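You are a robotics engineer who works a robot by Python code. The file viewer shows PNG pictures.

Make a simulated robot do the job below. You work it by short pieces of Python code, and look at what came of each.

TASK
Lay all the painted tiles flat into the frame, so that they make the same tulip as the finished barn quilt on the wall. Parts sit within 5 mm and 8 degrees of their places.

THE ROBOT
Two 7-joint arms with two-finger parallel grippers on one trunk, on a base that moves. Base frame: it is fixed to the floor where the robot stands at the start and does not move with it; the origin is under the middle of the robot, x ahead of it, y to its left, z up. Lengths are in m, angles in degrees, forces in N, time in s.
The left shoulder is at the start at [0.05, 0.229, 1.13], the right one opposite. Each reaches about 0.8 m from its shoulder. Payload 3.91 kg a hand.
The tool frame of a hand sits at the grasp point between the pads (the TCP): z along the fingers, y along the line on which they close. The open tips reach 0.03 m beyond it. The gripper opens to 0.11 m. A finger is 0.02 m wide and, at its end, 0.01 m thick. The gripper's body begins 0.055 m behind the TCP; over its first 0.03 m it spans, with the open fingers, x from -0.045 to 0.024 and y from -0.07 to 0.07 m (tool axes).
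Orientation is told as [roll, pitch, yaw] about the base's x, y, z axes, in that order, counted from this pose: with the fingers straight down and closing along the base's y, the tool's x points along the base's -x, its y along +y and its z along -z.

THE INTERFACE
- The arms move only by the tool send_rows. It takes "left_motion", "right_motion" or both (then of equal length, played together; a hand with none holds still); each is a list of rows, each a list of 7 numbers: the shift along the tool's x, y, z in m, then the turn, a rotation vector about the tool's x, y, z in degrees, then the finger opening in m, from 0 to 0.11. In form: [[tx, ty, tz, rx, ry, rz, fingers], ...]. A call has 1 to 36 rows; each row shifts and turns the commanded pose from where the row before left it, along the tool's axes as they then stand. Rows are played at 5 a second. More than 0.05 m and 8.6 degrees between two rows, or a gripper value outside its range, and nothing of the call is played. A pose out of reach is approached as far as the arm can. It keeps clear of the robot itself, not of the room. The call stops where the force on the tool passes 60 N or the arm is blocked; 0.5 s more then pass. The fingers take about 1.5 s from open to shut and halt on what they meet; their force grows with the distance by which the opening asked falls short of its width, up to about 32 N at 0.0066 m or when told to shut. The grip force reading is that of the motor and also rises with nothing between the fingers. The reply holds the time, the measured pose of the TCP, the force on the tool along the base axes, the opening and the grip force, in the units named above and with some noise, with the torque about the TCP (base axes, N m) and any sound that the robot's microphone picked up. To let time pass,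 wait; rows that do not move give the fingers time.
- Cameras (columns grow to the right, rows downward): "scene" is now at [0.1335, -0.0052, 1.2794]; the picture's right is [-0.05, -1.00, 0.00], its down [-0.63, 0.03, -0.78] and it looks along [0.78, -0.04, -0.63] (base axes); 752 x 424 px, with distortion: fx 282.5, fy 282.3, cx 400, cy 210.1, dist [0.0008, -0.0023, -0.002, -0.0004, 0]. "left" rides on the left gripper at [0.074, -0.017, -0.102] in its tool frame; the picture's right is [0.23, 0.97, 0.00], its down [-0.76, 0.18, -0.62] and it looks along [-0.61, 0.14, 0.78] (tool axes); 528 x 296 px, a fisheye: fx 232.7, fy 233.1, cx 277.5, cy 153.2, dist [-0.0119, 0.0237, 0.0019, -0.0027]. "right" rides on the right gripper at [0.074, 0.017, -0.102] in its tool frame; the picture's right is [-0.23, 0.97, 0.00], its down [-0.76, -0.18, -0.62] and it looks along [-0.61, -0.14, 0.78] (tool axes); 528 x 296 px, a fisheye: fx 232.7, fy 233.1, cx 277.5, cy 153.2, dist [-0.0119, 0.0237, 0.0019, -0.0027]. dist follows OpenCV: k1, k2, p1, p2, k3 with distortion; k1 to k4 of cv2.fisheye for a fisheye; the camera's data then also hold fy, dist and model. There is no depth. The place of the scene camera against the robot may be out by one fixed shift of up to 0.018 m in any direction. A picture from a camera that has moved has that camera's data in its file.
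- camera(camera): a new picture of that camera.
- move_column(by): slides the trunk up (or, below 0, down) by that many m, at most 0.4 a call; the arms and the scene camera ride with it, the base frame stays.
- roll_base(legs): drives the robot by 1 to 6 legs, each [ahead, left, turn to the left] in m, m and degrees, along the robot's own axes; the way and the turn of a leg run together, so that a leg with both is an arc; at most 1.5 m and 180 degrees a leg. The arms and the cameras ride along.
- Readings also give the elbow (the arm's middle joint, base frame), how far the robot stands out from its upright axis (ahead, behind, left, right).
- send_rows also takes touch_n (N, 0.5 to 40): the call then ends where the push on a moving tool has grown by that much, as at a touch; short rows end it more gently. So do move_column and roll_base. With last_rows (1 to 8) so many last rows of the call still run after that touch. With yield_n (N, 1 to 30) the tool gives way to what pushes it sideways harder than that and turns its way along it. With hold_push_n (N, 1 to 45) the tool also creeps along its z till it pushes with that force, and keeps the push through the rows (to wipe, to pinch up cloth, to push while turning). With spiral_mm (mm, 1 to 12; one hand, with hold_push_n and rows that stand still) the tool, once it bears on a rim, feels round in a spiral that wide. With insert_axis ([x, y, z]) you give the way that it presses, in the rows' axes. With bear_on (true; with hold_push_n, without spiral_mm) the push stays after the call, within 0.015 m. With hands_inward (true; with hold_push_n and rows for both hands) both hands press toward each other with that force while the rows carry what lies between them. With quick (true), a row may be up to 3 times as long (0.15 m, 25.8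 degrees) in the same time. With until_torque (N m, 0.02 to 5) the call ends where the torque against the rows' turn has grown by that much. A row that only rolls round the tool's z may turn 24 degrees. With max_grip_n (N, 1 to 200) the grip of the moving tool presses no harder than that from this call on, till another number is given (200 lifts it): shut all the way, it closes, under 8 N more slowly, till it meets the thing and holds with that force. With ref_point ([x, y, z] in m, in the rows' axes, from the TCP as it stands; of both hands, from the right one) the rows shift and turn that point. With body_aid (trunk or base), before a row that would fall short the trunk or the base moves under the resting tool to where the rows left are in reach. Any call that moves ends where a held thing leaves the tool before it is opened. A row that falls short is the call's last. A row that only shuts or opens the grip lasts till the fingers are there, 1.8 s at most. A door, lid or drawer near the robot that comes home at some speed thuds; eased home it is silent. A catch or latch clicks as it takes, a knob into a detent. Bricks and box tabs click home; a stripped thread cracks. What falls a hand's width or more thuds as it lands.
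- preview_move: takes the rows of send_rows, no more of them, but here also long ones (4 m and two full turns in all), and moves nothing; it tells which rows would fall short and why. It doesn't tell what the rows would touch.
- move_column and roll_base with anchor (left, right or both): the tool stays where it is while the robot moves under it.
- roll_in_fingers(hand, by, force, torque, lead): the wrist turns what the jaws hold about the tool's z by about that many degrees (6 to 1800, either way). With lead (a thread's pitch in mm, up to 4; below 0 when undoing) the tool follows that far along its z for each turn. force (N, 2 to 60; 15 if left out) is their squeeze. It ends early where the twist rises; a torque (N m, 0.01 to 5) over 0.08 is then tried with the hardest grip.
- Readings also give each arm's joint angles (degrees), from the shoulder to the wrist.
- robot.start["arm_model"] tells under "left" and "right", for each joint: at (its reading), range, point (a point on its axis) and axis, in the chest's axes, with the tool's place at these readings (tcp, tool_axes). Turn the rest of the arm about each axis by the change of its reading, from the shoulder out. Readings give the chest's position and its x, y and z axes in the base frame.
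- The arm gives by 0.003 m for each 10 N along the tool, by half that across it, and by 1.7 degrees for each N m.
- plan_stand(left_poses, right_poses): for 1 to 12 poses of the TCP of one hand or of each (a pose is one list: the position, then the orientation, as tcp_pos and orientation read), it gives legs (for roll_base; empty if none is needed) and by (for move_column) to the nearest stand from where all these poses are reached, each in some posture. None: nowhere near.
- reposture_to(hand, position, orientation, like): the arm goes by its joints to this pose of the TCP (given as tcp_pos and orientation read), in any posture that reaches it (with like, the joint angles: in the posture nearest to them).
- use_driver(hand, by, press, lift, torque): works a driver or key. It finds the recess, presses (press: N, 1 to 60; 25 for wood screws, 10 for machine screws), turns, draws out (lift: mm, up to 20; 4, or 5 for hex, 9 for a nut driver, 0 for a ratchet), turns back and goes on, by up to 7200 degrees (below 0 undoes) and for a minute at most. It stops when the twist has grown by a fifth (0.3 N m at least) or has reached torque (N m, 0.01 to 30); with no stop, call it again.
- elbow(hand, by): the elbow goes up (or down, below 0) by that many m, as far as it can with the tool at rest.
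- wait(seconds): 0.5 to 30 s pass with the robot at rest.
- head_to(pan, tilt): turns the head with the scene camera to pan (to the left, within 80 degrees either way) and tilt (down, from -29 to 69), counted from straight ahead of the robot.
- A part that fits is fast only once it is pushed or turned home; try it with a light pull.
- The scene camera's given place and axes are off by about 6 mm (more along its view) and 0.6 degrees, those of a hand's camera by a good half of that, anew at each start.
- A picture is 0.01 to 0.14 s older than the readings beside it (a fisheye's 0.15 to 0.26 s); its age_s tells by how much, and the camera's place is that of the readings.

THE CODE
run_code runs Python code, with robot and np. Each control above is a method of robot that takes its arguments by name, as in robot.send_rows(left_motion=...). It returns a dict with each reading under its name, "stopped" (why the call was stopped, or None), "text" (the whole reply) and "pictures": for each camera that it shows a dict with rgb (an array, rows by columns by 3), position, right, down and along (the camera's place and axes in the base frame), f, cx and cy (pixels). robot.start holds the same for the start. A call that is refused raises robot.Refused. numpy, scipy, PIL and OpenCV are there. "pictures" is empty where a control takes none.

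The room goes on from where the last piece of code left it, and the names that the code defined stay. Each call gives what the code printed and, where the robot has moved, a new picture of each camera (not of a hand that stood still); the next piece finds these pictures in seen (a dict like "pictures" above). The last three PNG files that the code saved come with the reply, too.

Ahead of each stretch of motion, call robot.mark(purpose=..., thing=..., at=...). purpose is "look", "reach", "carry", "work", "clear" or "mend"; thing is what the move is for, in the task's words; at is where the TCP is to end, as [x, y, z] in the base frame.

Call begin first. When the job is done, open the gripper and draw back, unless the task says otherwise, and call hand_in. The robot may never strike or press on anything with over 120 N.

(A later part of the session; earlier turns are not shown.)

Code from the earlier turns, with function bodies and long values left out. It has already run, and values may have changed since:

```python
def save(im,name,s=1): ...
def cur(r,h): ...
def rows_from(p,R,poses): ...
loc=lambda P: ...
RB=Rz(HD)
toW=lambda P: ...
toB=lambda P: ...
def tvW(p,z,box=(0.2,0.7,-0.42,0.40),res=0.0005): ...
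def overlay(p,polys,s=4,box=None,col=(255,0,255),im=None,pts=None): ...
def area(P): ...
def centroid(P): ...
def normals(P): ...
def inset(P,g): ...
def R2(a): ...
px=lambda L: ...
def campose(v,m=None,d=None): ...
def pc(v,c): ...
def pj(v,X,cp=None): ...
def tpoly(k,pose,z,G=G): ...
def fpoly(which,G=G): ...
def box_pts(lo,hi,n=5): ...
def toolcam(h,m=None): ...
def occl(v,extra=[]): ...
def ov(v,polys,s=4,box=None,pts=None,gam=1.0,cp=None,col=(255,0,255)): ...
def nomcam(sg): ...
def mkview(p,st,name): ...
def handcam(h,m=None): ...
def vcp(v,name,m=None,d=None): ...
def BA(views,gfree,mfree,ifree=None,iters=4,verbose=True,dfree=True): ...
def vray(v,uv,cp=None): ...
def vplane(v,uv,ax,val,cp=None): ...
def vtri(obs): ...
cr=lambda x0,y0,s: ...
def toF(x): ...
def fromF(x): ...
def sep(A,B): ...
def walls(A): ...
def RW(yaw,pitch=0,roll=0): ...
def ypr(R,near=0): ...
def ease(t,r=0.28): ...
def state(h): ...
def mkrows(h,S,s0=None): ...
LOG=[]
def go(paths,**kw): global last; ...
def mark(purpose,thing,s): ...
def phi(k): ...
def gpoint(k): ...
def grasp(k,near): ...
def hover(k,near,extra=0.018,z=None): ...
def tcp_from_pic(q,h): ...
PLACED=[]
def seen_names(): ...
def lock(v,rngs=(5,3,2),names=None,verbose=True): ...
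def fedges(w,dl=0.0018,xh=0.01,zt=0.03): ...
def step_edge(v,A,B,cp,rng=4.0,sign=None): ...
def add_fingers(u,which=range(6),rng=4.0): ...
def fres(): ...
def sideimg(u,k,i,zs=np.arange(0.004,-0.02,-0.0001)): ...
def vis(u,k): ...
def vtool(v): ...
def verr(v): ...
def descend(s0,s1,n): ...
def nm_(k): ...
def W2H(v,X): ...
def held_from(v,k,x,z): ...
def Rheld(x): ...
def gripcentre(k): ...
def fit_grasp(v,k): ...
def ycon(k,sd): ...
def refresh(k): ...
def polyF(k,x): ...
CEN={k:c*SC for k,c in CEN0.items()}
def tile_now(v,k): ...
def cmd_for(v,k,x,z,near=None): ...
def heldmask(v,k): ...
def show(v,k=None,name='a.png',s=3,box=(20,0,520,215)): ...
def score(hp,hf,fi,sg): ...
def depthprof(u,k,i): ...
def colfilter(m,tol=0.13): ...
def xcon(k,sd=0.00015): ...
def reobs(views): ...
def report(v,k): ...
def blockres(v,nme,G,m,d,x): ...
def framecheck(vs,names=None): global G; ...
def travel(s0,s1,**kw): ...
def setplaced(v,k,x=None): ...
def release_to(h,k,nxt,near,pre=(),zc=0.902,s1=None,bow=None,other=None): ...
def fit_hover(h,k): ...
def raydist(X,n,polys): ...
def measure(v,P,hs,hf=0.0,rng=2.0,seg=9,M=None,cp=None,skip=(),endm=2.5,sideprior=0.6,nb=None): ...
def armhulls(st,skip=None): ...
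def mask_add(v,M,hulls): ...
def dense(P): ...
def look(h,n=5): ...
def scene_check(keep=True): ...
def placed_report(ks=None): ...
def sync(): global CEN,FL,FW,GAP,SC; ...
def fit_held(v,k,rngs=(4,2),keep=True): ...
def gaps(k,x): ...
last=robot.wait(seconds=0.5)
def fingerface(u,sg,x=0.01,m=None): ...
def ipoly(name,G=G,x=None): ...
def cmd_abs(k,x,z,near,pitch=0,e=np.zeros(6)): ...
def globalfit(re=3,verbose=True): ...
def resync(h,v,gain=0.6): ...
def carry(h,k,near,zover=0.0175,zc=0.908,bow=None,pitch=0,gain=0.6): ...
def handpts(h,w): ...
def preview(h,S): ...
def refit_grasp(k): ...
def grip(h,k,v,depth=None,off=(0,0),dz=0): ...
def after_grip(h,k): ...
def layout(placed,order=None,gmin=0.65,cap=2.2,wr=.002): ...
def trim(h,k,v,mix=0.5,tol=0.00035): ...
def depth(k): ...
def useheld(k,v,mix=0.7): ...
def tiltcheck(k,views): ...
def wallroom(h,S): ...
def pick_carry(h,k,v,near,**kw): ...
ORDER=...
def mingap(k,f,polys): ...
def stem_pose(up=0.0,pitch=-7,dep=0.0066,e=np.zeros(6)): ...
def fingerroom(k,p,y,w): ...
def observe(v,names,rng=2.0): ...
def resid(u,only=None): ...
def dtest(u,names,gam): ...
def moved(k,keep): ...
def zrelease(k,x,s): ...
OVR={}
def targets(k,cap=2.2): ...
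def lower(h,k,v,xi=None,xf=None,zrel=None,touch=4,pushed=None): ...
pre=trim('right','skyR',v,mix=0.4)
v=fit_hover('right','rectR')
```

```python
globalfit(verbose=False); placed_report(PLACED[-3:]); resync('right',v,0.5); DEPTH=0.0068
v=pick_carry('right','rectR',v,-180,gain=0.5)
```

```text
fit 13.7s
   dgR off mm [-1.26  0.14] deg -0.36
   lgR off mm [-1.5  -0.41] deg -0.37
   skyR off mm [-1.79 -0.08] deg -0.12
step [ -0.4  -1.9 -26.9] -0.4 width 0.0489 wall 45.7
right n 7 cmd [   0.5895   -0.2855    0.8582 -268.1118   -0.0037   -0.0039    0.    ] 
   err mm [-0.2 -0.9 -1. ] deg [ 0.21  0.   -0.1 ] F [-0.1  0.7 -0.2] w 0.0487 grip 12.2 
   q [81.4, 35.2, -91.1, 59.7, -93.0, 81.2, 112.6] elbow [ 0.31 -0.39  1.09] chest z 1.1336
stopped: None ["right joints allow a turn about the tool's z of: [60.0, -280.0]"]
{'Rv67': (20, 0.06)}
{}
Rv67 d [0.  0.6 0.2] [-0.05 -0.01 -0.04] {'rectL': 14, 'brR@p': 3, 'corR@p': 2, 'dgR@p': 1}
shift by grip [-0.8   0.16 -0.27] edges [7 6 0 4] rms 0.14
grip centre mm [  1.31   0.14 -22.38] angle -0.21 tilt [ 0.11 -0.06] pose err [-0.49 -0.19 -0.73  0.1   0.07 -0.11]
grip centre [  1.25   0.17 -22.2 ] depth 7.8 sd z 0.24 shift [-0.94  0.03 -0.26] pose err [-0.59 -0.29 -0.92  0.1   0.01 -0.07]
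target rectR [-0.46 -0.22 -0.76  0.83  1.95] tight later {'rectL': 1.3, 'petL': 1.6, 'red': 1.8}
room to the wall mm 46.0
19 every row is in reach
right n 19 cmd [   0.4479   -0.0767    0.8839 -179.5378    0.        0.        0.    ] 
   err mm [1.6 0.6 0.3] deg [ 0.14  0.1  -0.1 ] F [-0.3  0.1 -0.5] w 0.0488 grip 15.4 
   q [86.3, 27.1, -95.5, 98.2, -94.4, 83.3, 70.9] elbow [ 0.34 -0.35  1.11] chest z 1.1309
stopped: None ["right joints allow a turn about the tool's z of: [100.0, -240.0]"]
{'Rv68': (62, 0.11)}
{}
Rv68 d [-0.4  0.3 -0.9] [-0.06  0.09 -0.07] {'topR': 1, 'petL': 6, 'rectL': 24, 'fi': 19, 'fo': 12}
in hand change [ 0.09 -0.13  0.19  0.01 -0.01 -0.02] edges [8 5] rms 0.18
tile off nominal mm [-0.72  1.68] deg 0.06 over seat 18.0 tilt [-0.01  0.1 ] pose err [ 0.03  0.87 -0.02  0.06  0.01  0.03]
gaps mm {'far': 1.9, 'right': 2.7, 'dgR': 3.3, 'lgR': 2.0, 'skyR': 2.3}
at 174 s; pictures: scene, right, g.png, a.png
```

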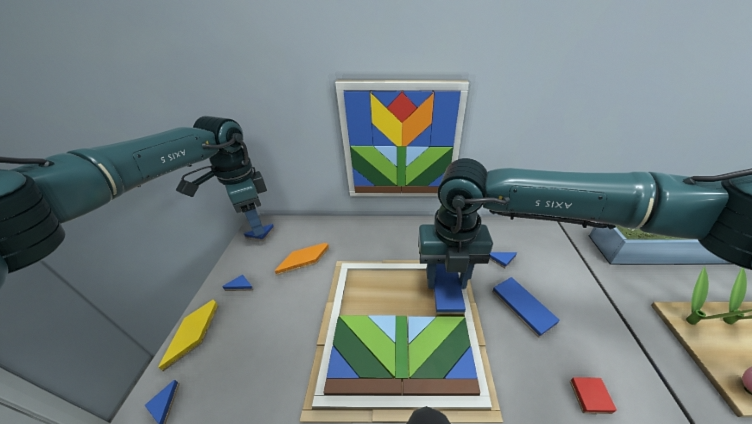

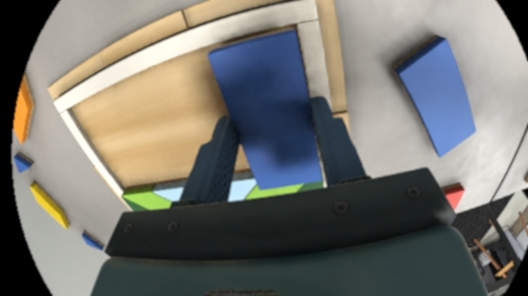

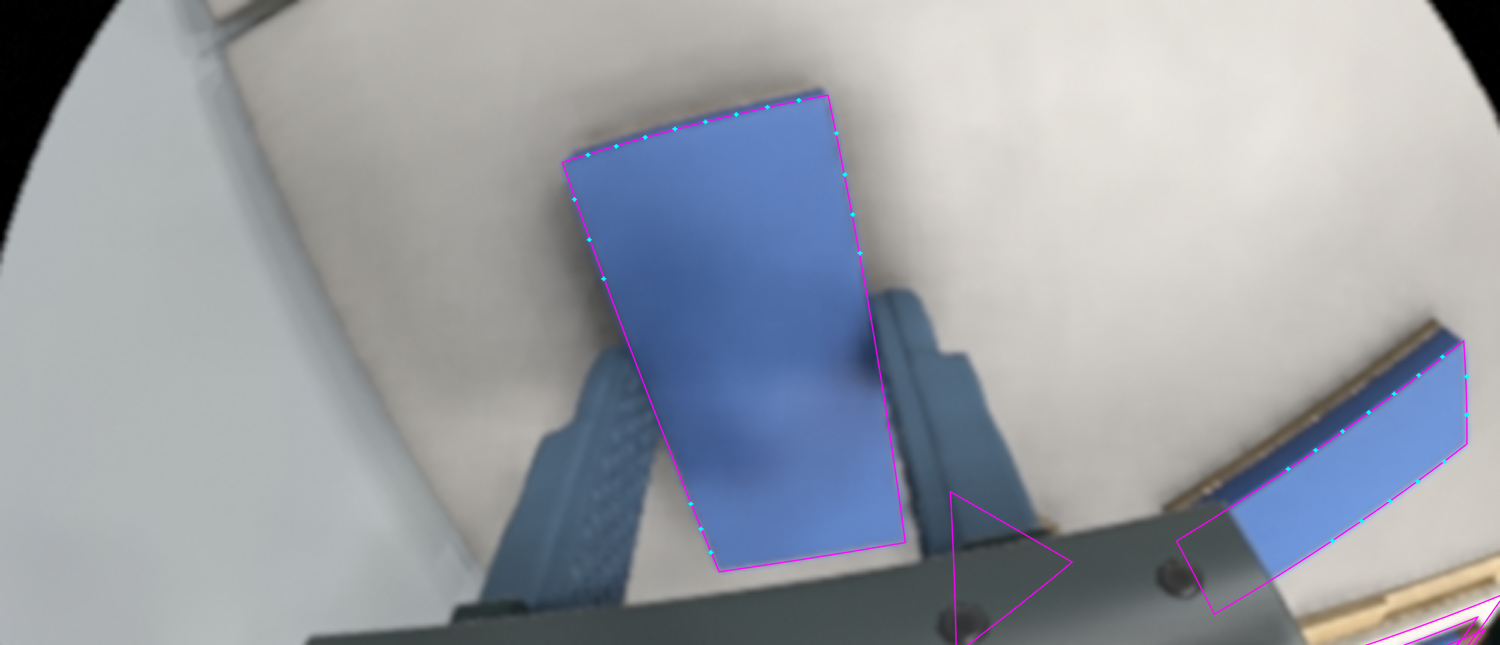

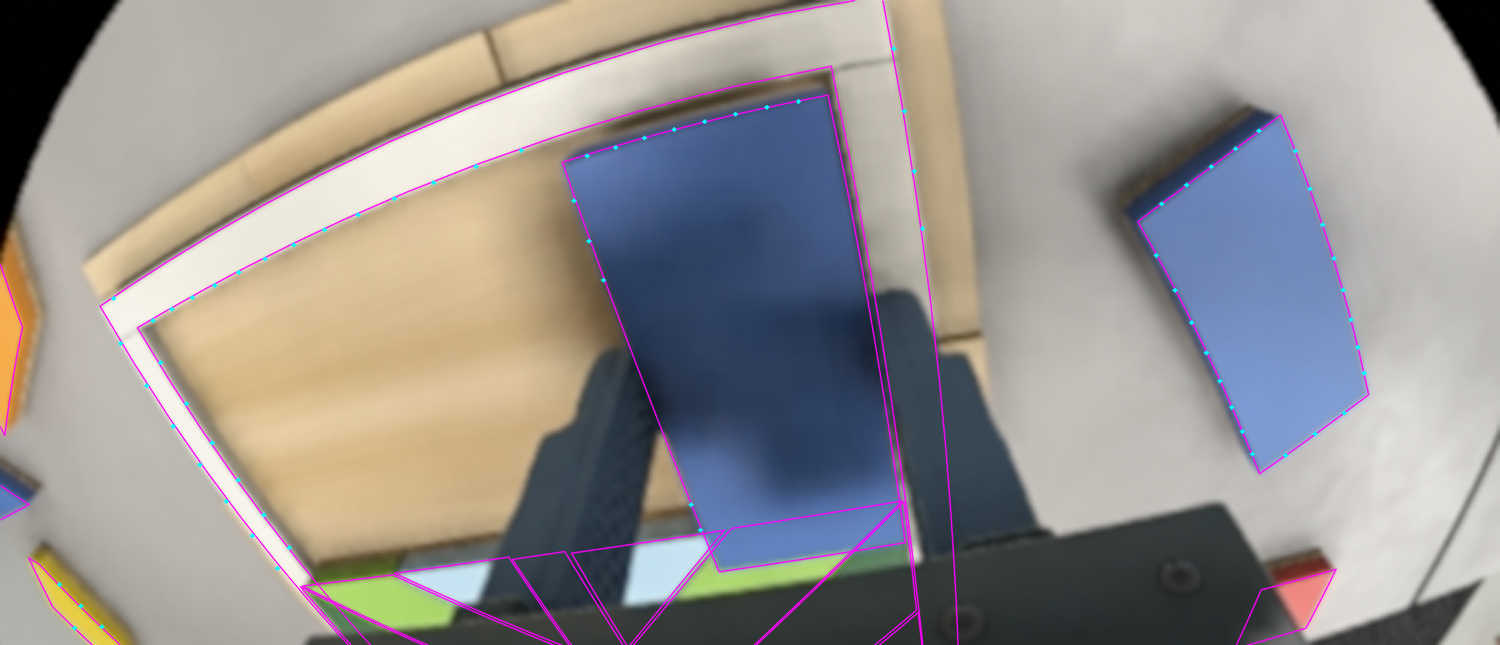

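```python
useheld('rectR',v,0.5); OVR['rectR']=((-0.75,1.2),(-0.5,-0.55))
v=lower('right','rectR',v)
```

```text
target rectR [-0.46 -0.22 -0.76  0.83  1.95] tight later {'rectL': 1.3, 'petL': 1.6, 'red': 1.8}
release height 1.2 correction [ 0.02 -0.55 -0.4  -0.15]
right n 15 cmd [   0.4482   -0.079     0.8672 -179.6922    0.        0.        0.    ] 
   err mm [ 0.6 -1.  -0.4] deg [-0.11  0.1  -0.1 ] F [ 0.1  0.2 -0.2] w 0.0488 grip 15.5 
   q [84.6, 27.2, -96.4, 97.6, -96.0, 81.8, 71.0] elbow [ 0.34 -0.35  1.1 ] chest z 1.1309
stopped: None ["right joints allow a turn about the tool's z of: [100.0, -240.0]"]
{'Rv69': (60, 0.1)}
{}
Rv69 d [ 0.2  1.8 -0.3] [-0.1   0.04 -0.03] {'topR': 1, 'petL': 4, 'rectL': 23, 'fi': 20, 'fo': 12}
in hand change [-0.55  0.2  -0.07  0.45 -0.18  0.22] edges [8 8 0 4] rms 0.15
tile off nominal mm [-0.17 -0.33] deg -0.2 over seat 1.6 tilt [-0.04  0.07] pose err [ 0.34  1.07  0.39 -0.14  0.05  0.  ]
gaps mm {'far': 1.3, 'right': 0.6, 'dgR': 3.2, 'lgR': 2.6, 'skyR': 2.9}
at 178 s; pictures: scene, right, a.png
```

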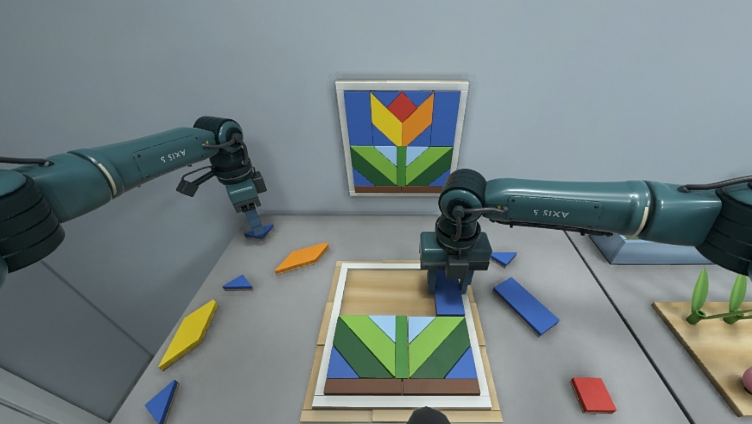

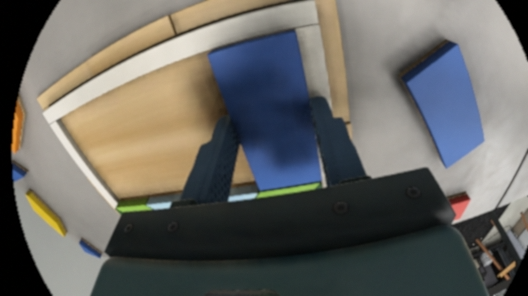

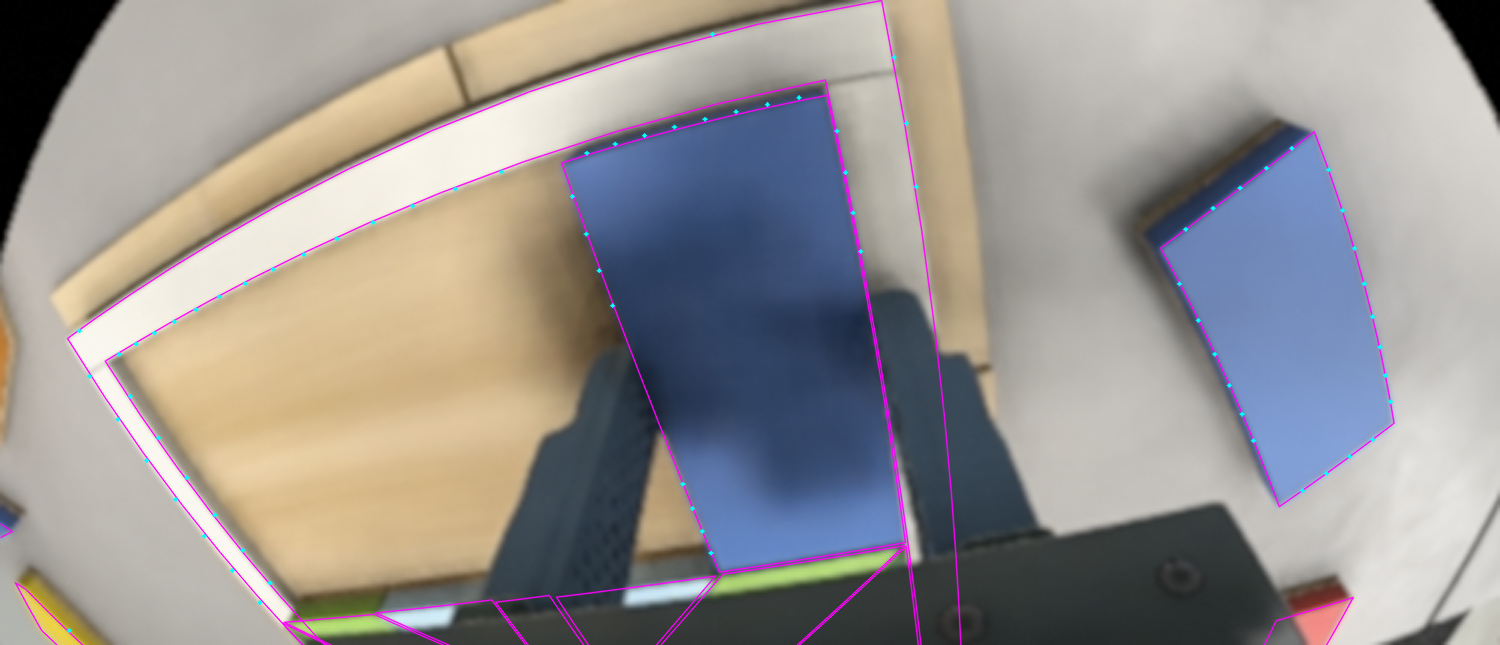

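```python
resync('right',v,0.6); setplaced(v,'rectR')
r=release_to('right','rectR','rectL',-149)
v=fit_hover('right','rectL'); show(v); vs=scene_check()
```

```text
room to the wall mm 120.7
11 every row is in reach
right n 1 cmd [   0.4484   -0.0783    0.8674 -179.7772    0.0327    0.0022    0.0669] 
   err mm [ 0.5 -1.8 -0.6] deg [-0.12  0.07 -0.1 ] F [ 0.3 -0.7  0.2] w 0.0666 grip 0.2 
   q [84.6, 27.2, -96.4, 97.6, -96.0, 81.8, 71.0] elbow [ 0.33 -0.36  1.1 ] chest z 1.1309
stopped: None ["right joints allow a turn about the tool's z of: [100.0, -240.0]"]
right n 11 cmd [   0.4237   -0.2199    0.885  -148.9235    0.        0.        0.0669] 
   err mm [ 0.3  0.6 -1.4] deg [ 0.12  0.2  -0.  ] F [ 0.7  0.7 -0.4] w 0.0666 grip 0.1 
   q [86.0, 52.6, -96.6, 111.0, -95.9, 81.7, 27.7] elbow [ 0.25 -0.47  1.12] chest z 1.1367
stopped: None ["right joints allow a turn about the tool's z of: [140.0, -200.0]"]
{'Rv70': (128, 0.48)}
{}
Rv70 d [-0.4  0.4  0.6] [-0.12 -0.11 -0.05] {'rectL': 32, 'brR@p': 9, 'brL@p': 2, 'dgL@p': 3, 'lgL@p': 4, 'skyL@p': 1, 'stem@p': 9, 'corR@p': 6, 'dgR@p': 12, 'lgR@p': 12, 'skyR@p': 7, 'rectR@p': 17, 'fo': 14}
tile update [0.03 0.03 0.06] pose err [ 0.08  0.39 -0.08  0.01  0.13  0.22]
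scene residuals px {'brR@p': (18, 0.34), 'brL@p': (18, 0.18), 'corL@p': (10, 0.07), 'dgL@p': (17, 0.16), 'lgL@p': (17, 0.14), 'skyL@p': (8, 0.06), 'stem@p': (13, 0.2), 'corR@p': (10, 0.14), 'dgR@p': (17, 0.26), 'lgR@p': (17, 0.22), 'skyR@p': (8, 0.16), 'rectR@p': (14, 0.17)}
at 181 s; pictures: scene, right, a.png
```

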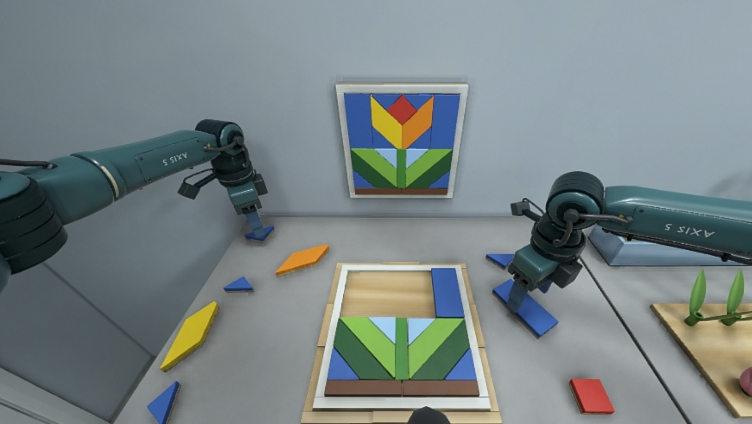

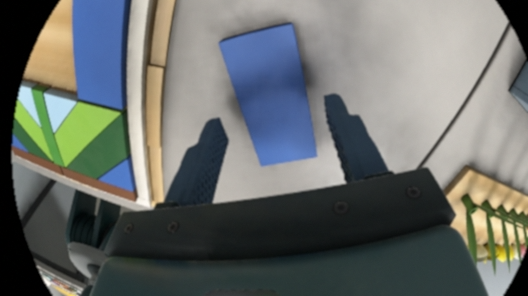

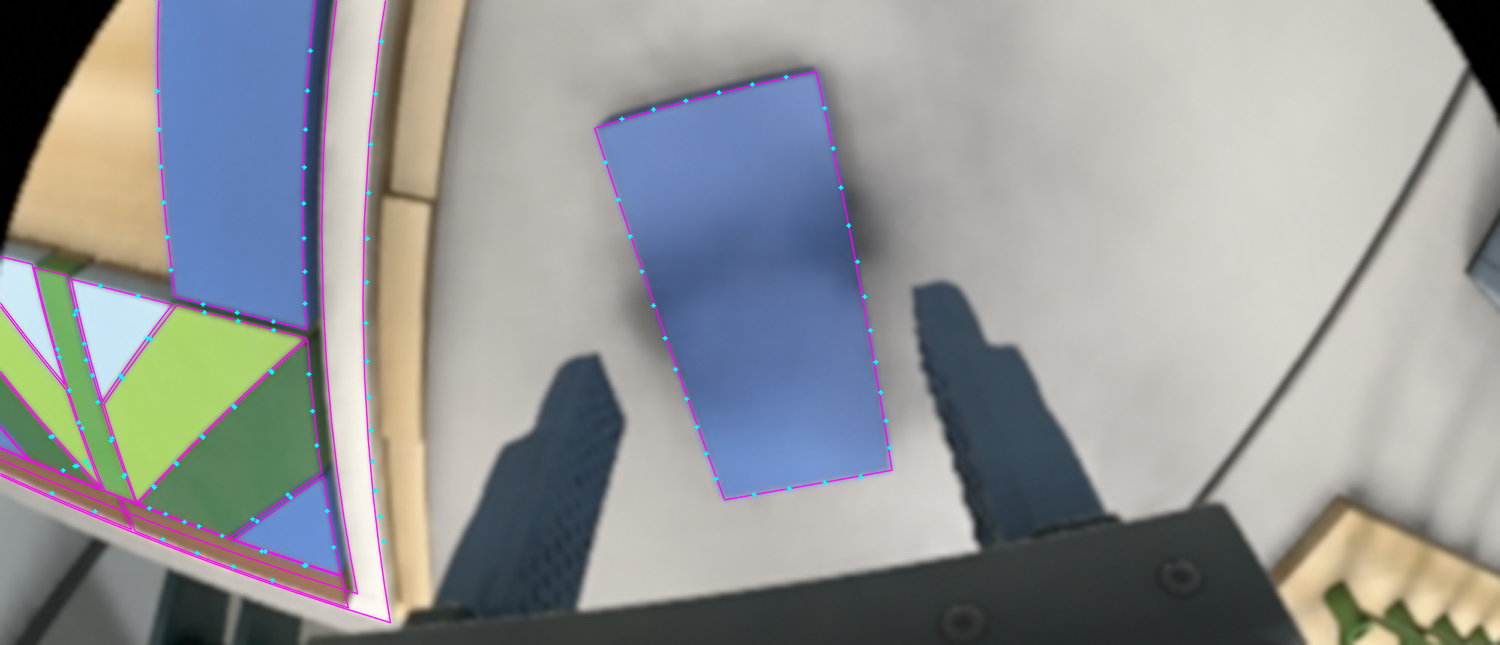

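```python
globalfit(verbose=False)
placed_report()
print({k:np.round(CEN[k]*1e3,1) for k in ORDER})
a,b=targets('rectL'); print(toF(a),toF(b)); gaps('rectL',a); gaps('rectL',b)
```

```text
fit 14.2s
   brR off mm [-0.63 -0.54] deg -0.12
   brL off mm [-0.39  0.45] deg 0.15
   corL off mm [-1.06  0.55] deg 0.35
   dgL off mm [-0.15  0.88] deg -0.49
   lgL off mm [-0.53 -0.01] deg -0.17
   skyL off mm [0.19 0.08] deg 0.25
   stem off mm [-0.84  0.14] deg 0.51
   corR off mm [-1.26 -0.44] deg 0.08
   dgR off mm [-1.32  0.14] deg -0.35
   lgR off mm [-1.59 -0.45] deg -0.33
   skyR off mm [-1.87 -0.11] deg -0.24
   rectR off mm [-0.13 -0.67] deg -0.21
{'brR': array([-105.1,  -55.1]), 'brL': array([-105.1,   55.1]), 'corL': array([-78.4,  93.4]), 'dgL': array([-56.2,  71.2]), 'lgL': array([-33.9,  48.9]), 'skyL': array([-11.7,  26.7]), 'stem': array([-45.1,   0. ]), 'corR': array([-78.4, -93.4]), 'dgR': array([-56.2, -71.2]), 'lgR': array([-33.9, -48.9]), 'skyR': array([-11.7, -26.7]), 'rectR': array([ 60.1, -85.1]), 'rectL': array([60.1, 85.1]), 'midR': array([ 21.7, -43.4]), 'midL': array([21.7, 43.4]), 'petR': array([ 55.8, -30.4]), 'petL': array([55.8, 30.4]), 'topL': array([105.1,  30. ]), 'topR': array([105.1, -30. ]), 'red': array([85.1,  0. ])}
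target rectL [-0.09  0.24 -0.14 -0.19  1.33] tight later {'petL': 1.8}
[0.0599 0.0849 0.    ] [0.06   0.0853 0.    ]
gaps mm {'far': 1.3, 'left': 1.3, 'dgL': 1.6, 'lgL': 1.3, 'skyL': 1.6}
gaps mm {'far': 1.3, 'left': 0.9, 'dgL': 1.7, 'lgL': 1.4, 'skyL': 2.0}
at 181 s; pictures: none, as the robot has not moved
```

```python
vs=look('scene'); 
from PIL import Image
Image.fromarray(vs['rgb'] if 'rgb' in vs else vs['img']).resize((1504,848),Image.LANCZOS).save('s.png') if ('rgb' in vs or 'img' in vs) else print(vs.keys())
show(v)
print(state('right'), state('left'))
```

```text
Traceback (most recent call last):
  File "code90", line 3, in <module>
    Image.fromarray(vs['rgb'] if 'rgb' in vs else vs['img']).resize((1504,848),Image.LANCZOS).save('s.png') if ('rgb' in vs or 'img' in vs) else print(vs.keys())
    ~~~~~~~~~~~~~~~^^^^^^^^^^^^^^^^^^^^^^^^^^^^^^^^^^^^^^^^^
TypeError: Cannot handle this data type: (1, 1, 3), <f4
at 181 s; pictures: none, as the robot has not moved
```

```python
print(vs.keys())
save(ov(vs,[],2,(0,0,752,424)),'s.png')
show(v)
print(state('right'), state('left'))
```

```text
dict_keys(['f', 'fy', 'cx', 'cy', 'dist', 'model', 'rgb', 'cam', 'p0', 'R0', 'name', 'd', 'st', 'M', 'obs', 'pl', 'names'])
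[   0.4237   -0.2199    0.885  -148.9235    0.        0.        0.0669] [  0.6072   0.3397   0.885  303.1528   0.       0.       0.0522]
at 181 s; pictures: s.png, a.png
```

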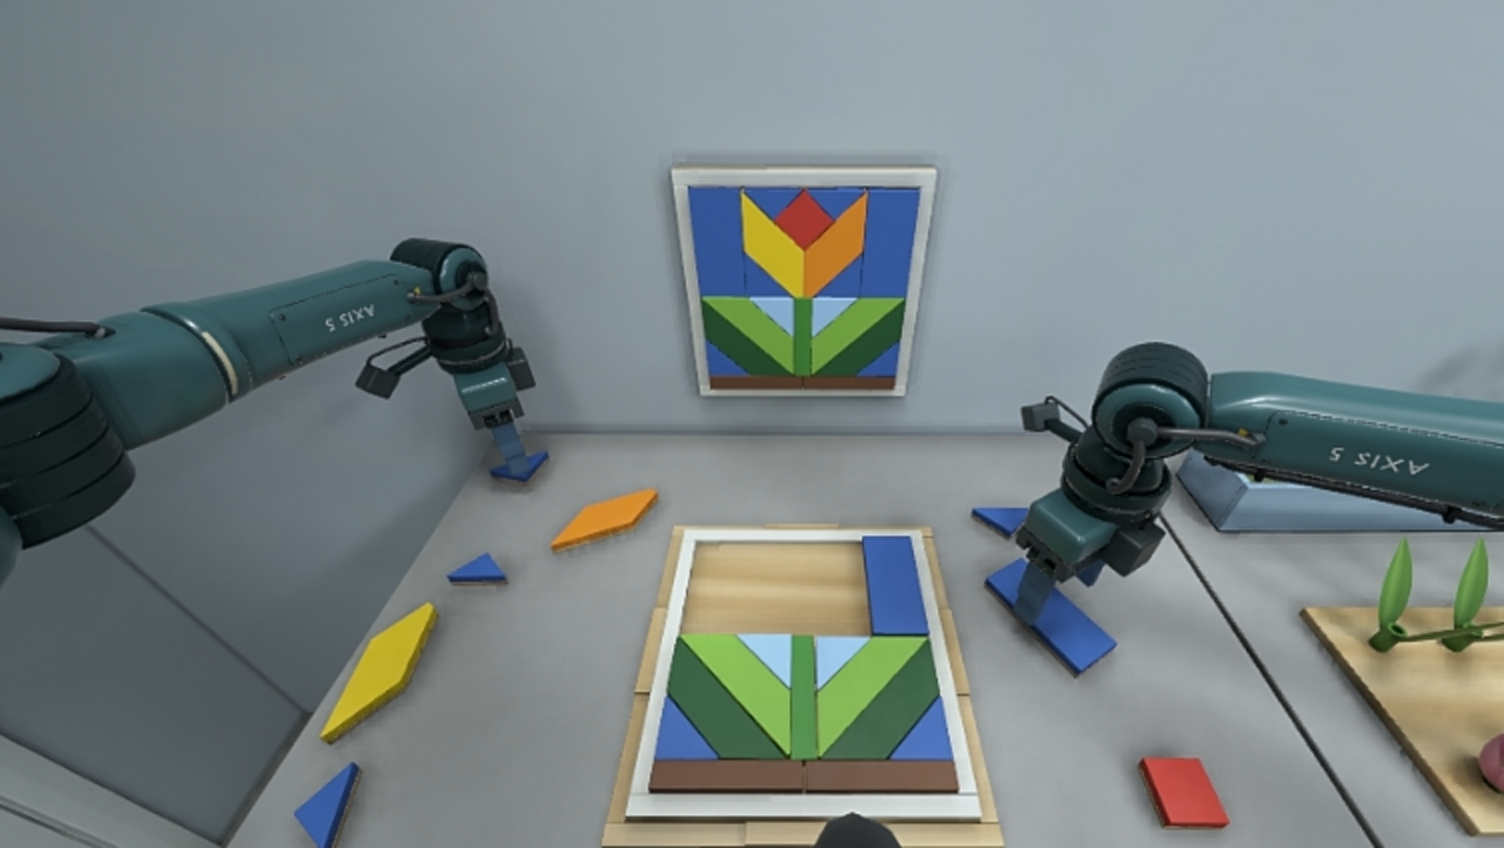

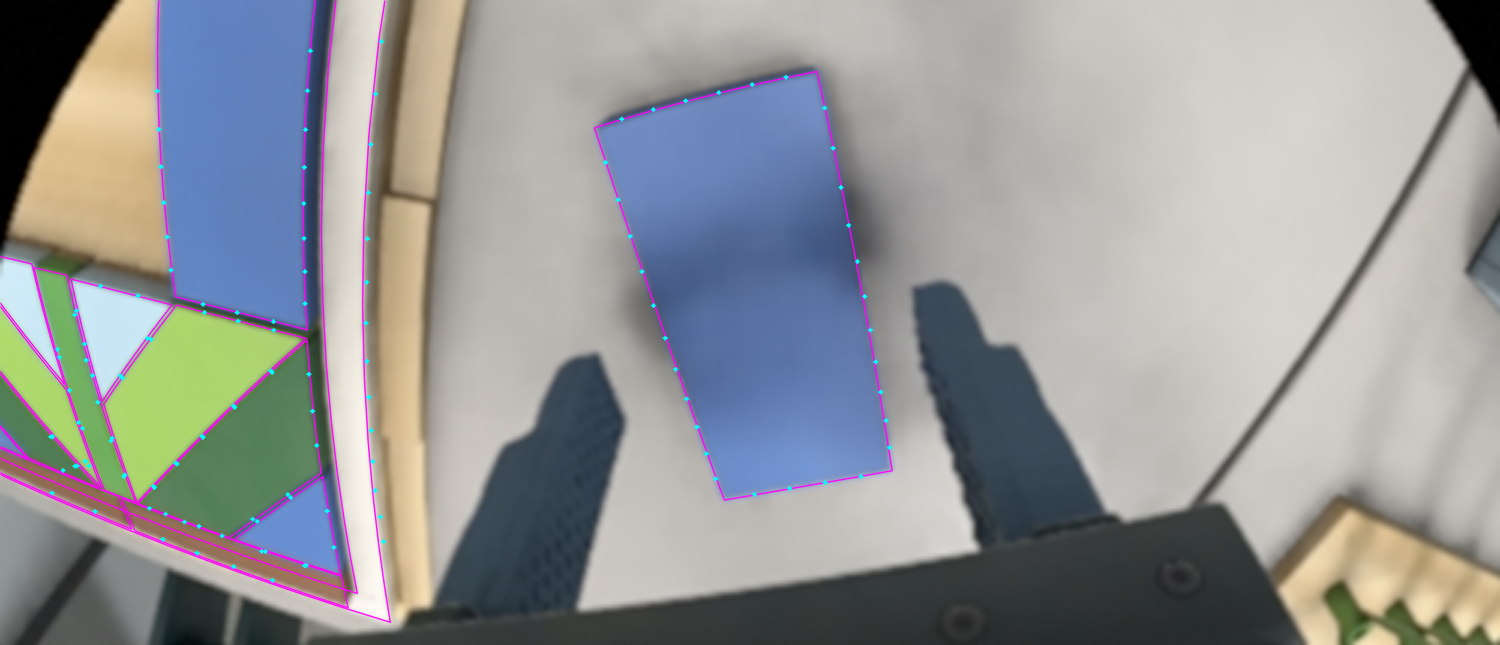

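```python
OVR['rectL']=((-0.1,-1.2),(-0.1,0.55))
resync('right',v,0.5); v=pick_carry('right','rectL',v,-180,gain=0.5)
```

```text
step [ -0.1  -0.3 -26.4] -0.02 width 0.0489 wall 160.6
right n 7 cmd [   0.4237   -0.2201    0.8584 -148.9225    0.0342    0.0471    0.    ] 
   err mm [-0.8 -1.3  0.1] deg [0.02 0.27 0.05] F [-1.   0.1 -0.8] w 0.0488 grip 12.8 
   q [83.0, 52.3, -97.9, 110.0, -98.8, 78.8, 27.7] elbow [ 0.25 -0.46  1.11] chest z 1.1367
stopped: None ["right joints allow a turn about the tool's z of: [140.0, -200.0]"]
{'Rv73': (71, 0.29)}
{}
Rv73 d [ 0.2  1.7 -0.8] [-0.04  0.16 -0.03] {'brR@p': 6, 'stem@p': 3, 'corR@p': 4, 'dgR@p': 12, 'lgR@p': 12, 'skyR@p': 3, 'rectR@p': 16, 'fo': 13, 'brL@p': 1, 'lgL@p': 1}
shift by grip [ 0.2   0.22 -0.01] edges [0 4 8 7] rms 0.2
grip centre mm [ -1.22   0.11 -22.82] angle -0.0 tilt [-0.12 -0.09] pose err [-0.85 -0.19 -0.57  0.01  0.06  0.07]
grip centre [ -1.13   0.   -23.17] depth 6.83 sd z 0.26 shift [ 0.19 -0.09 -0.02] pose err [-0.79 -0.56 -0.23 -0.03  0.19  0.13]
target rectL [-0.09  0.24 -0.14 -0.19  1.33] tight later {'petL': 1.8}
room to the wall mm 123.4
17 every row is in reach
right n 17 cmd [   0.4454    0.0912    0.8849 -179.7684    0.        0.        0.    ] 
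   err mm [-0.6 -1.6  0.4] deg [ 0.07  0.1  -0.1 ] F [-0.1 -0.1 -0.8] w 0.0488 grip 12.1 
   q [84.2, -2.5, -93.8, 73.9, -94.6, 84.8, 76.4] elbow [ 0.36 -0.2   1.1 ] chest z 1.1363
stopped: None ["right joints allow a turn about the tool's z of: [90.0, -240.0]"]
{'Rv74': (74, 0.23)}
{}
Rv74 d [ 0.2  0.6 -0.3] [0.08 0.07 0.09] {'topL': 4, 'petL': 6, 'petR': 18, 'stem@p': 1, 'corR@p': 2, 'dgR@p': 6, 'lgR@p': 6, 'skyR@p': 4, 'rectR@p': 15, 'fi': 5, 'fo': 7}
in hand change [ 0.11  0.23 -0.05  0.19 -0.06  0.14] edges [0 4 8 7] rms 0.2
neighbours moved by {}
tile off nominal mm [-0.54 -1.4 ] deg 0.11 over seat 18.2 tilt [ 0.19 -0.36] pose err [-0.45 -0.27  0.17  0.11  0.03 -0.18]
gaps mm {'far': 1.7, 'left': 2.4, 'dgL': 2.1, 'lgL': 0.9, 'skyL': 0.6}
at 187 s; pictures: scene, right, g.png, a.png
```

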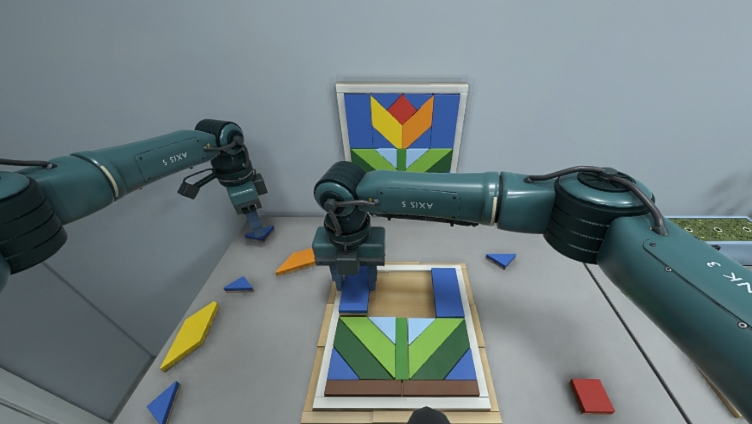

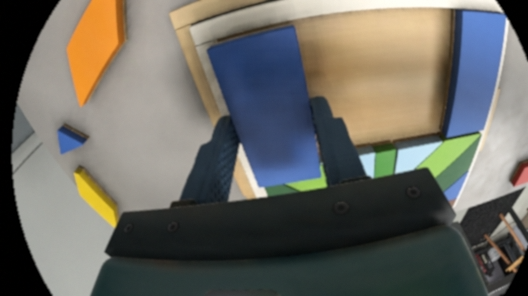

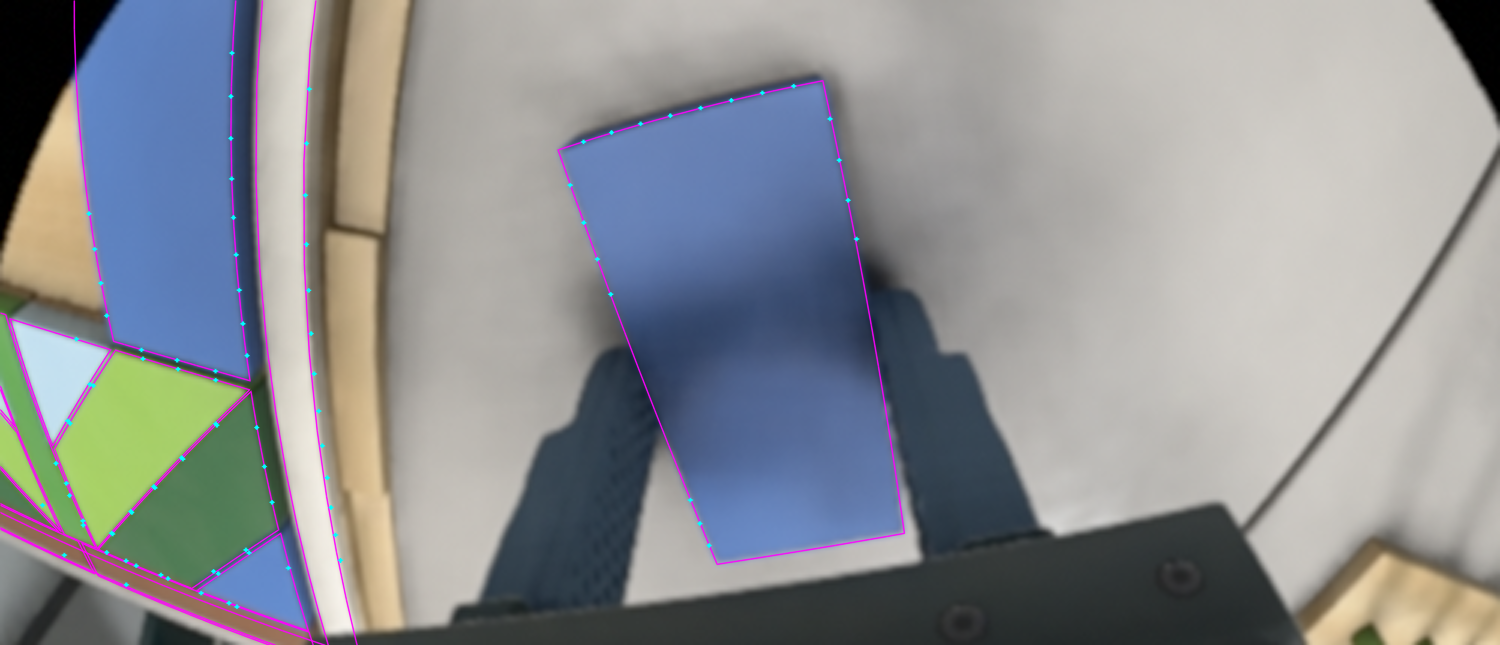

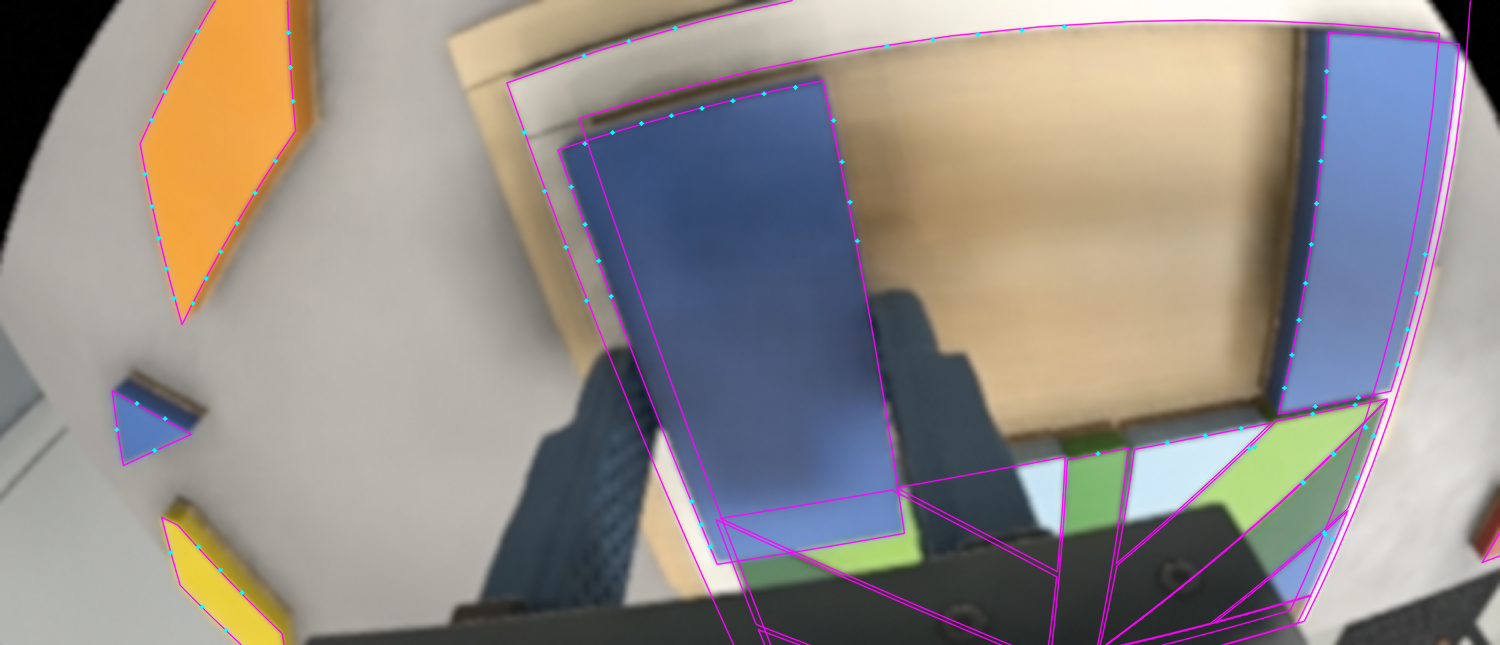

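```python
useheld('rectL',v,0.5)
OVR['rectL']=((0.0,-0.7),(-0.1,0.55))
a,b=targets('rectL'); gaps('rectL',a); gaps('rectL',b)
v=lower('right','rectL',v)
```

```text
target rectL [-0.09  0.24 -0.14 -0.19  1.33] tight later {'petL': 1.8}
gaps mm {'far': 1.2, 'left': 1.8, 'dgL': 2.0, 'lgL': 1.5, 'skyL': 1.1}
gaps mm {'far': 1.3, 'left': 0.6, 'dgL': 1.6, 'lgL': 1.4, 'skyL': 2.3}
target rectL [-0.09  0.24 -0.14 -0.19  1.33] tight later {'petL': 1.8}
release height 0.7 correction [ 0.59  0.82 -0.4  -0.08]
right n 14 cmd [   0.4459    0.0933    0.8673 -179.8527    0.        0.        0.    ] 
   err mm [-0.2 -0.4  0.8] deg [ 0.25  0.1  -0.1 ] F [ 0.7 -1.3 -0.3] w 0.0488 grip 12.2 
   q [82.6, -3.1, -95.0, 72.6, -95.7, 83.3, 75.9] elbow [ 0.35 -0.19  1.09] chest z 1.1363
stopped: None ["right joints allow a turn about the tool's z of: [100.0, -240.0]"]
{'Rv75': (72, 0.19)}
{}
Rv75 d [ 0.3 -0.6 -1.3] [0.07 0.12 0.05] {'topL': 5, 'petL': 6, 'petR': 15, 'corR@p': 2, 'dgR@p': 6, 'lgR@p': 5, 'rectR@p': 17, 'fi': 11, 'fo': 5}
in hand change [-0.4   0.1  -0.12  0.08 -0.01  0.09] edges [0 4 8 7] rms 0.32
neighbours moved by {}
tile off nominal mm [ 0.31 -0.24] deg 0.14 over seat 1.2 tilt [ 0.14 -0.37] pose err [-0.03 -1.06  0.68  0.24  0.02 -0.17]
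gaps mm {'far': 0.8, 'left': 1.3, 'dgL': 2.0, 'lgL': 1.7, 'skyL': 1.5}
at 190 s; pictures: scene, right, a.png
```

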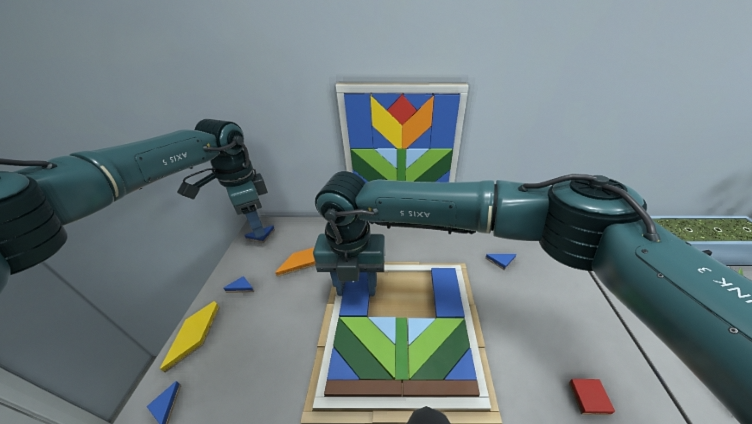

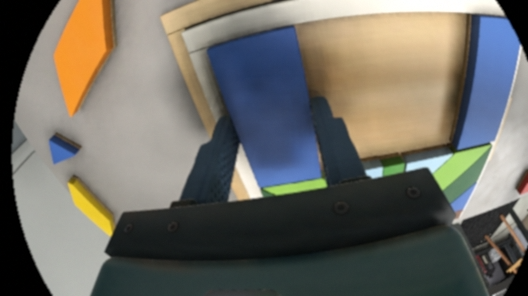

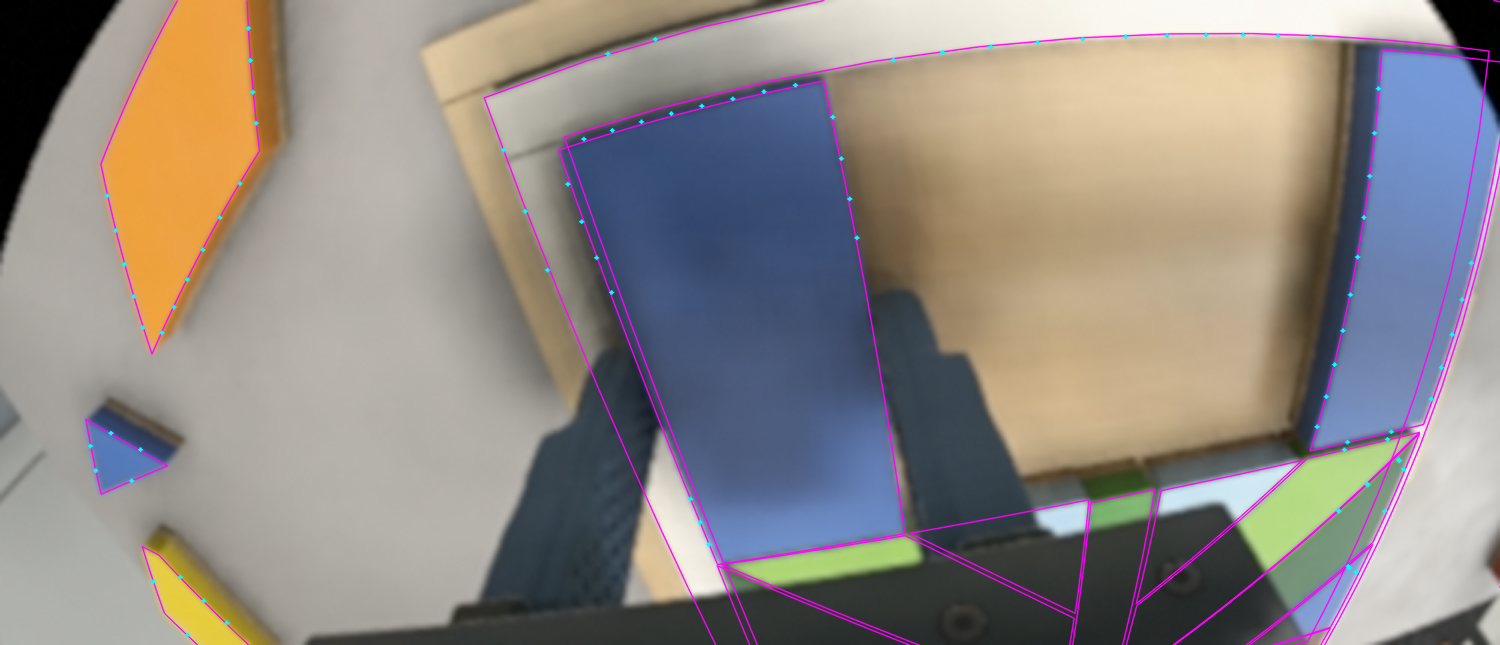

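```python
for (h,s,t,a,r) in LOG[-16:]:
    print(h,np.round(s[:4],3),np.round(RB.T@r[h+'_ft_force'],1),np.round(RB.T@np.array(r.get(h+'_ft_torque',[0,0,0])),3))
print(last['text'])
```

```text
right [  0.352  -0.04    0.875 -44.965] [0.7 0.8 1.4] [0. 0. 0.]
right [  0.352  -0.04    0.875 -44.696] [ 0.7  1.  -0.3] [0. 0. 0.]
right [  0.304  -0.194   0.885 -83.45 ] [ 0.5 -1.  -0.9] [0. 0. 0.]
right [  0.305  -0.194   0.859 -83.497] [-0.  -0.1 -0.1] [0. 0. 0.]
right [   0.381   -0.016    0.886 -224.63 ] [ 0.3 -0.5 -0.6] [0. 0. 0.]
right [   0.378   -0.017    0.875 -224.431] [-0.2  0.5  0.1] [0. 0. 0.]
right [   0.377   -0.015    0.875 -224.249] [ 0.1  0.1 -0.1] [0. 0. 0.]
right [   0.59    -0.285    0.885 -267.878] [-0.2 -0.2  0.1] [0. 0. 0.]
right [   0.59    -0.285    0.858 -268.112] [-0.1  0.7 -0.2] [0. 0. 0.]
right [   0.448   -0.077    0.884 -179.538] [-0.3  0.1 -0.5] [0. 0. 0.]
right [   0.448   -0.079    0.867 -179.692] [ 0.1  0.2 -0.2] [0. 0. 0.]
right [   0.448   -0.078    0.867 -179.777] [ 0.3 -0.7  0.2] [0. 0. 0.]
right [   0.424   -0.22     0.885 -148.924] [ 0.7  0.7 -0.4] [0. 0. 0.]
right [   0.424   -0.22     0.858 -148.922] [-1.   0.1 -0.8] [0. 0. 0.]
right [   0.445    0.091    0.885 -179.768] [-0.1 -0.1 -0.8] [0. 0. 0.]
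right [   0.446    0.093    0.867 -179.853] [ 0.7 -1.3 -0.3] [0. 0. 0.]
t: 189.9
left_tcp_pos: [0.861, 0.1314, 0.887]
left_orientation: [0.4, 0.0, -44.2]
left_ft_force: [0.1, 0.6, 0.0]
left_mean force: [-0.05, 0.4, -0.01]
left_moment: [0.0, -0.02, -0.01]
left_width: 0.0527
left_finger_force: 0.1
left_joint angles: [87.5, 35.8, -98.5, 50.3, -85.5, 80.9, 137.5]
left_elbow: [0.5649, 0.1174, 1.1199]
right_tcp_pos: [0.7582, -0.1454, 0.8681]
right_orientation: [-0.1, 0.1, -166.9]
right_ft_force: [1.0, -1.1, -0.3]
right_mean force: [-0.17, -0.3, -0.57]
right_moment: [0.01, -0.02, -0.01]
right_width: 0.0488
right_finger_force: 12.2
right_joint angles: [82.6, -3.1, -95.0, 72.6, -95.7, 83.3, 75.9]
right_elbow: [0.7303, -0.446, 1.0948]
right joints allow a turn about the tool's z of: [100.0, -240.0]
trunk travel left (down, up): [-0.354, 0.149]
robot x, y, heading: [0.3435, -0.3339, 12.8]
stands out: [0.666, 0.295, 0.455, 0.295]
chest position: [0.3447, -0.335, 1.1363]
chest axes: [[0.9757, 0.2193, 0.0], [-0.2193, 0.9757, 0.0], [0.0, 0.0, 1.0]]
head pan, tilt: [0.1, 38.9]
at 190 s; pictures: none, as the robot has not moved
```

```python
resync('right',v,0.6); pre=trim('right','rectL',v,mix=0.4)
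print(grasp('midR',-89),grasp('midR',-269))
r=release_to('right','rectL','midR',-89,pre=pre)
v=fit_hover('right','midR'); show(v); vs=scene_check()
```

```text
target rectL [-0.09  0.24 -0.14 -0.19  1.33] tight later {'petL': 1.8}
trim [-0.57  0.83 -0.54 -0.09]
(array([ 0.5331, -0.2122]), np.float64(-89.08199837872229), np.float64(0.03399465874968663)) (array([ 0.5331, -0.2122]), np.float64(-269.0819983787223), np.float64(0.03399465874968663))
room to the wall mm 81.6
20 every row is in reach
right n 3 cmd [   0.4453    0.0935    0.8672 -179.7958    0.0105   -0.099     0.0569] 
   err mm [ 2.  -1.1 -0.8] deg [ 0.1  -0.51 -0.  ] F [ 0.8 -0.6 -0.3] w 0.0568 grip 0.1 
   q [82.4, -3.4, -94.9, 71.8, -95.3, 83.5, 75.4] elbow [ 0.36 -0.19  1.09] chest z 1.1363
stopped: None ["right joints allow a turn about the tool's z of: [100.0, -240.0]"]
right n 20 cmd [  0.5331  -0.2122   0.885  -89.082    0.       0.       0.052 ] 
   err mm [-0.4 -1.6  0.2] deg [-0.22  0.1  -0.2 ] F [-0.5  0.9  0.1] w 0.0516 grip 0.0 
   q [85.1, 38.2, -93.5, 81.7, -92.6, 83.2, -46.9] elbow [ 0.31 -0.4   1.12] chest z 1.1363
stopped: None ["right joints allow a turn about the tool's z of: [220.0, -120.0]"]
{'Rv76': (33, 0.25)}
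{}
Rv76 d [0.6 0.8 0.6] [0.03 0.03 0.12] {'midR': 17, 'red': 4, 'rectR@p': 4, 'fo': 8}
tile update [-0.    0.06 -0.42] pose err [-0.12 -0.74  1.6  -0.2   0.18 -0.33]
scene residuals px {'brR@p': (18, 0.16), 'brL@p': (18, 0.18), 'corL@p': (10, 0.06), 'dgL@p': (17, 0.14), 'lgL@p': (17, 0.18), 'skyL@p': (8, 0.06), 'stem@p': (13, 0.2), 'corR@p': (10, 0.14), 'dgR@p': (17, 0.21), 'lgR@p': (17, 0.17), 'skyR@p': (8, 0.12), 'rectR@p': (14, 0.12), 'rectL@p': (14, 0.23)}
at 195 s; pictures: scene, right, a.png
```

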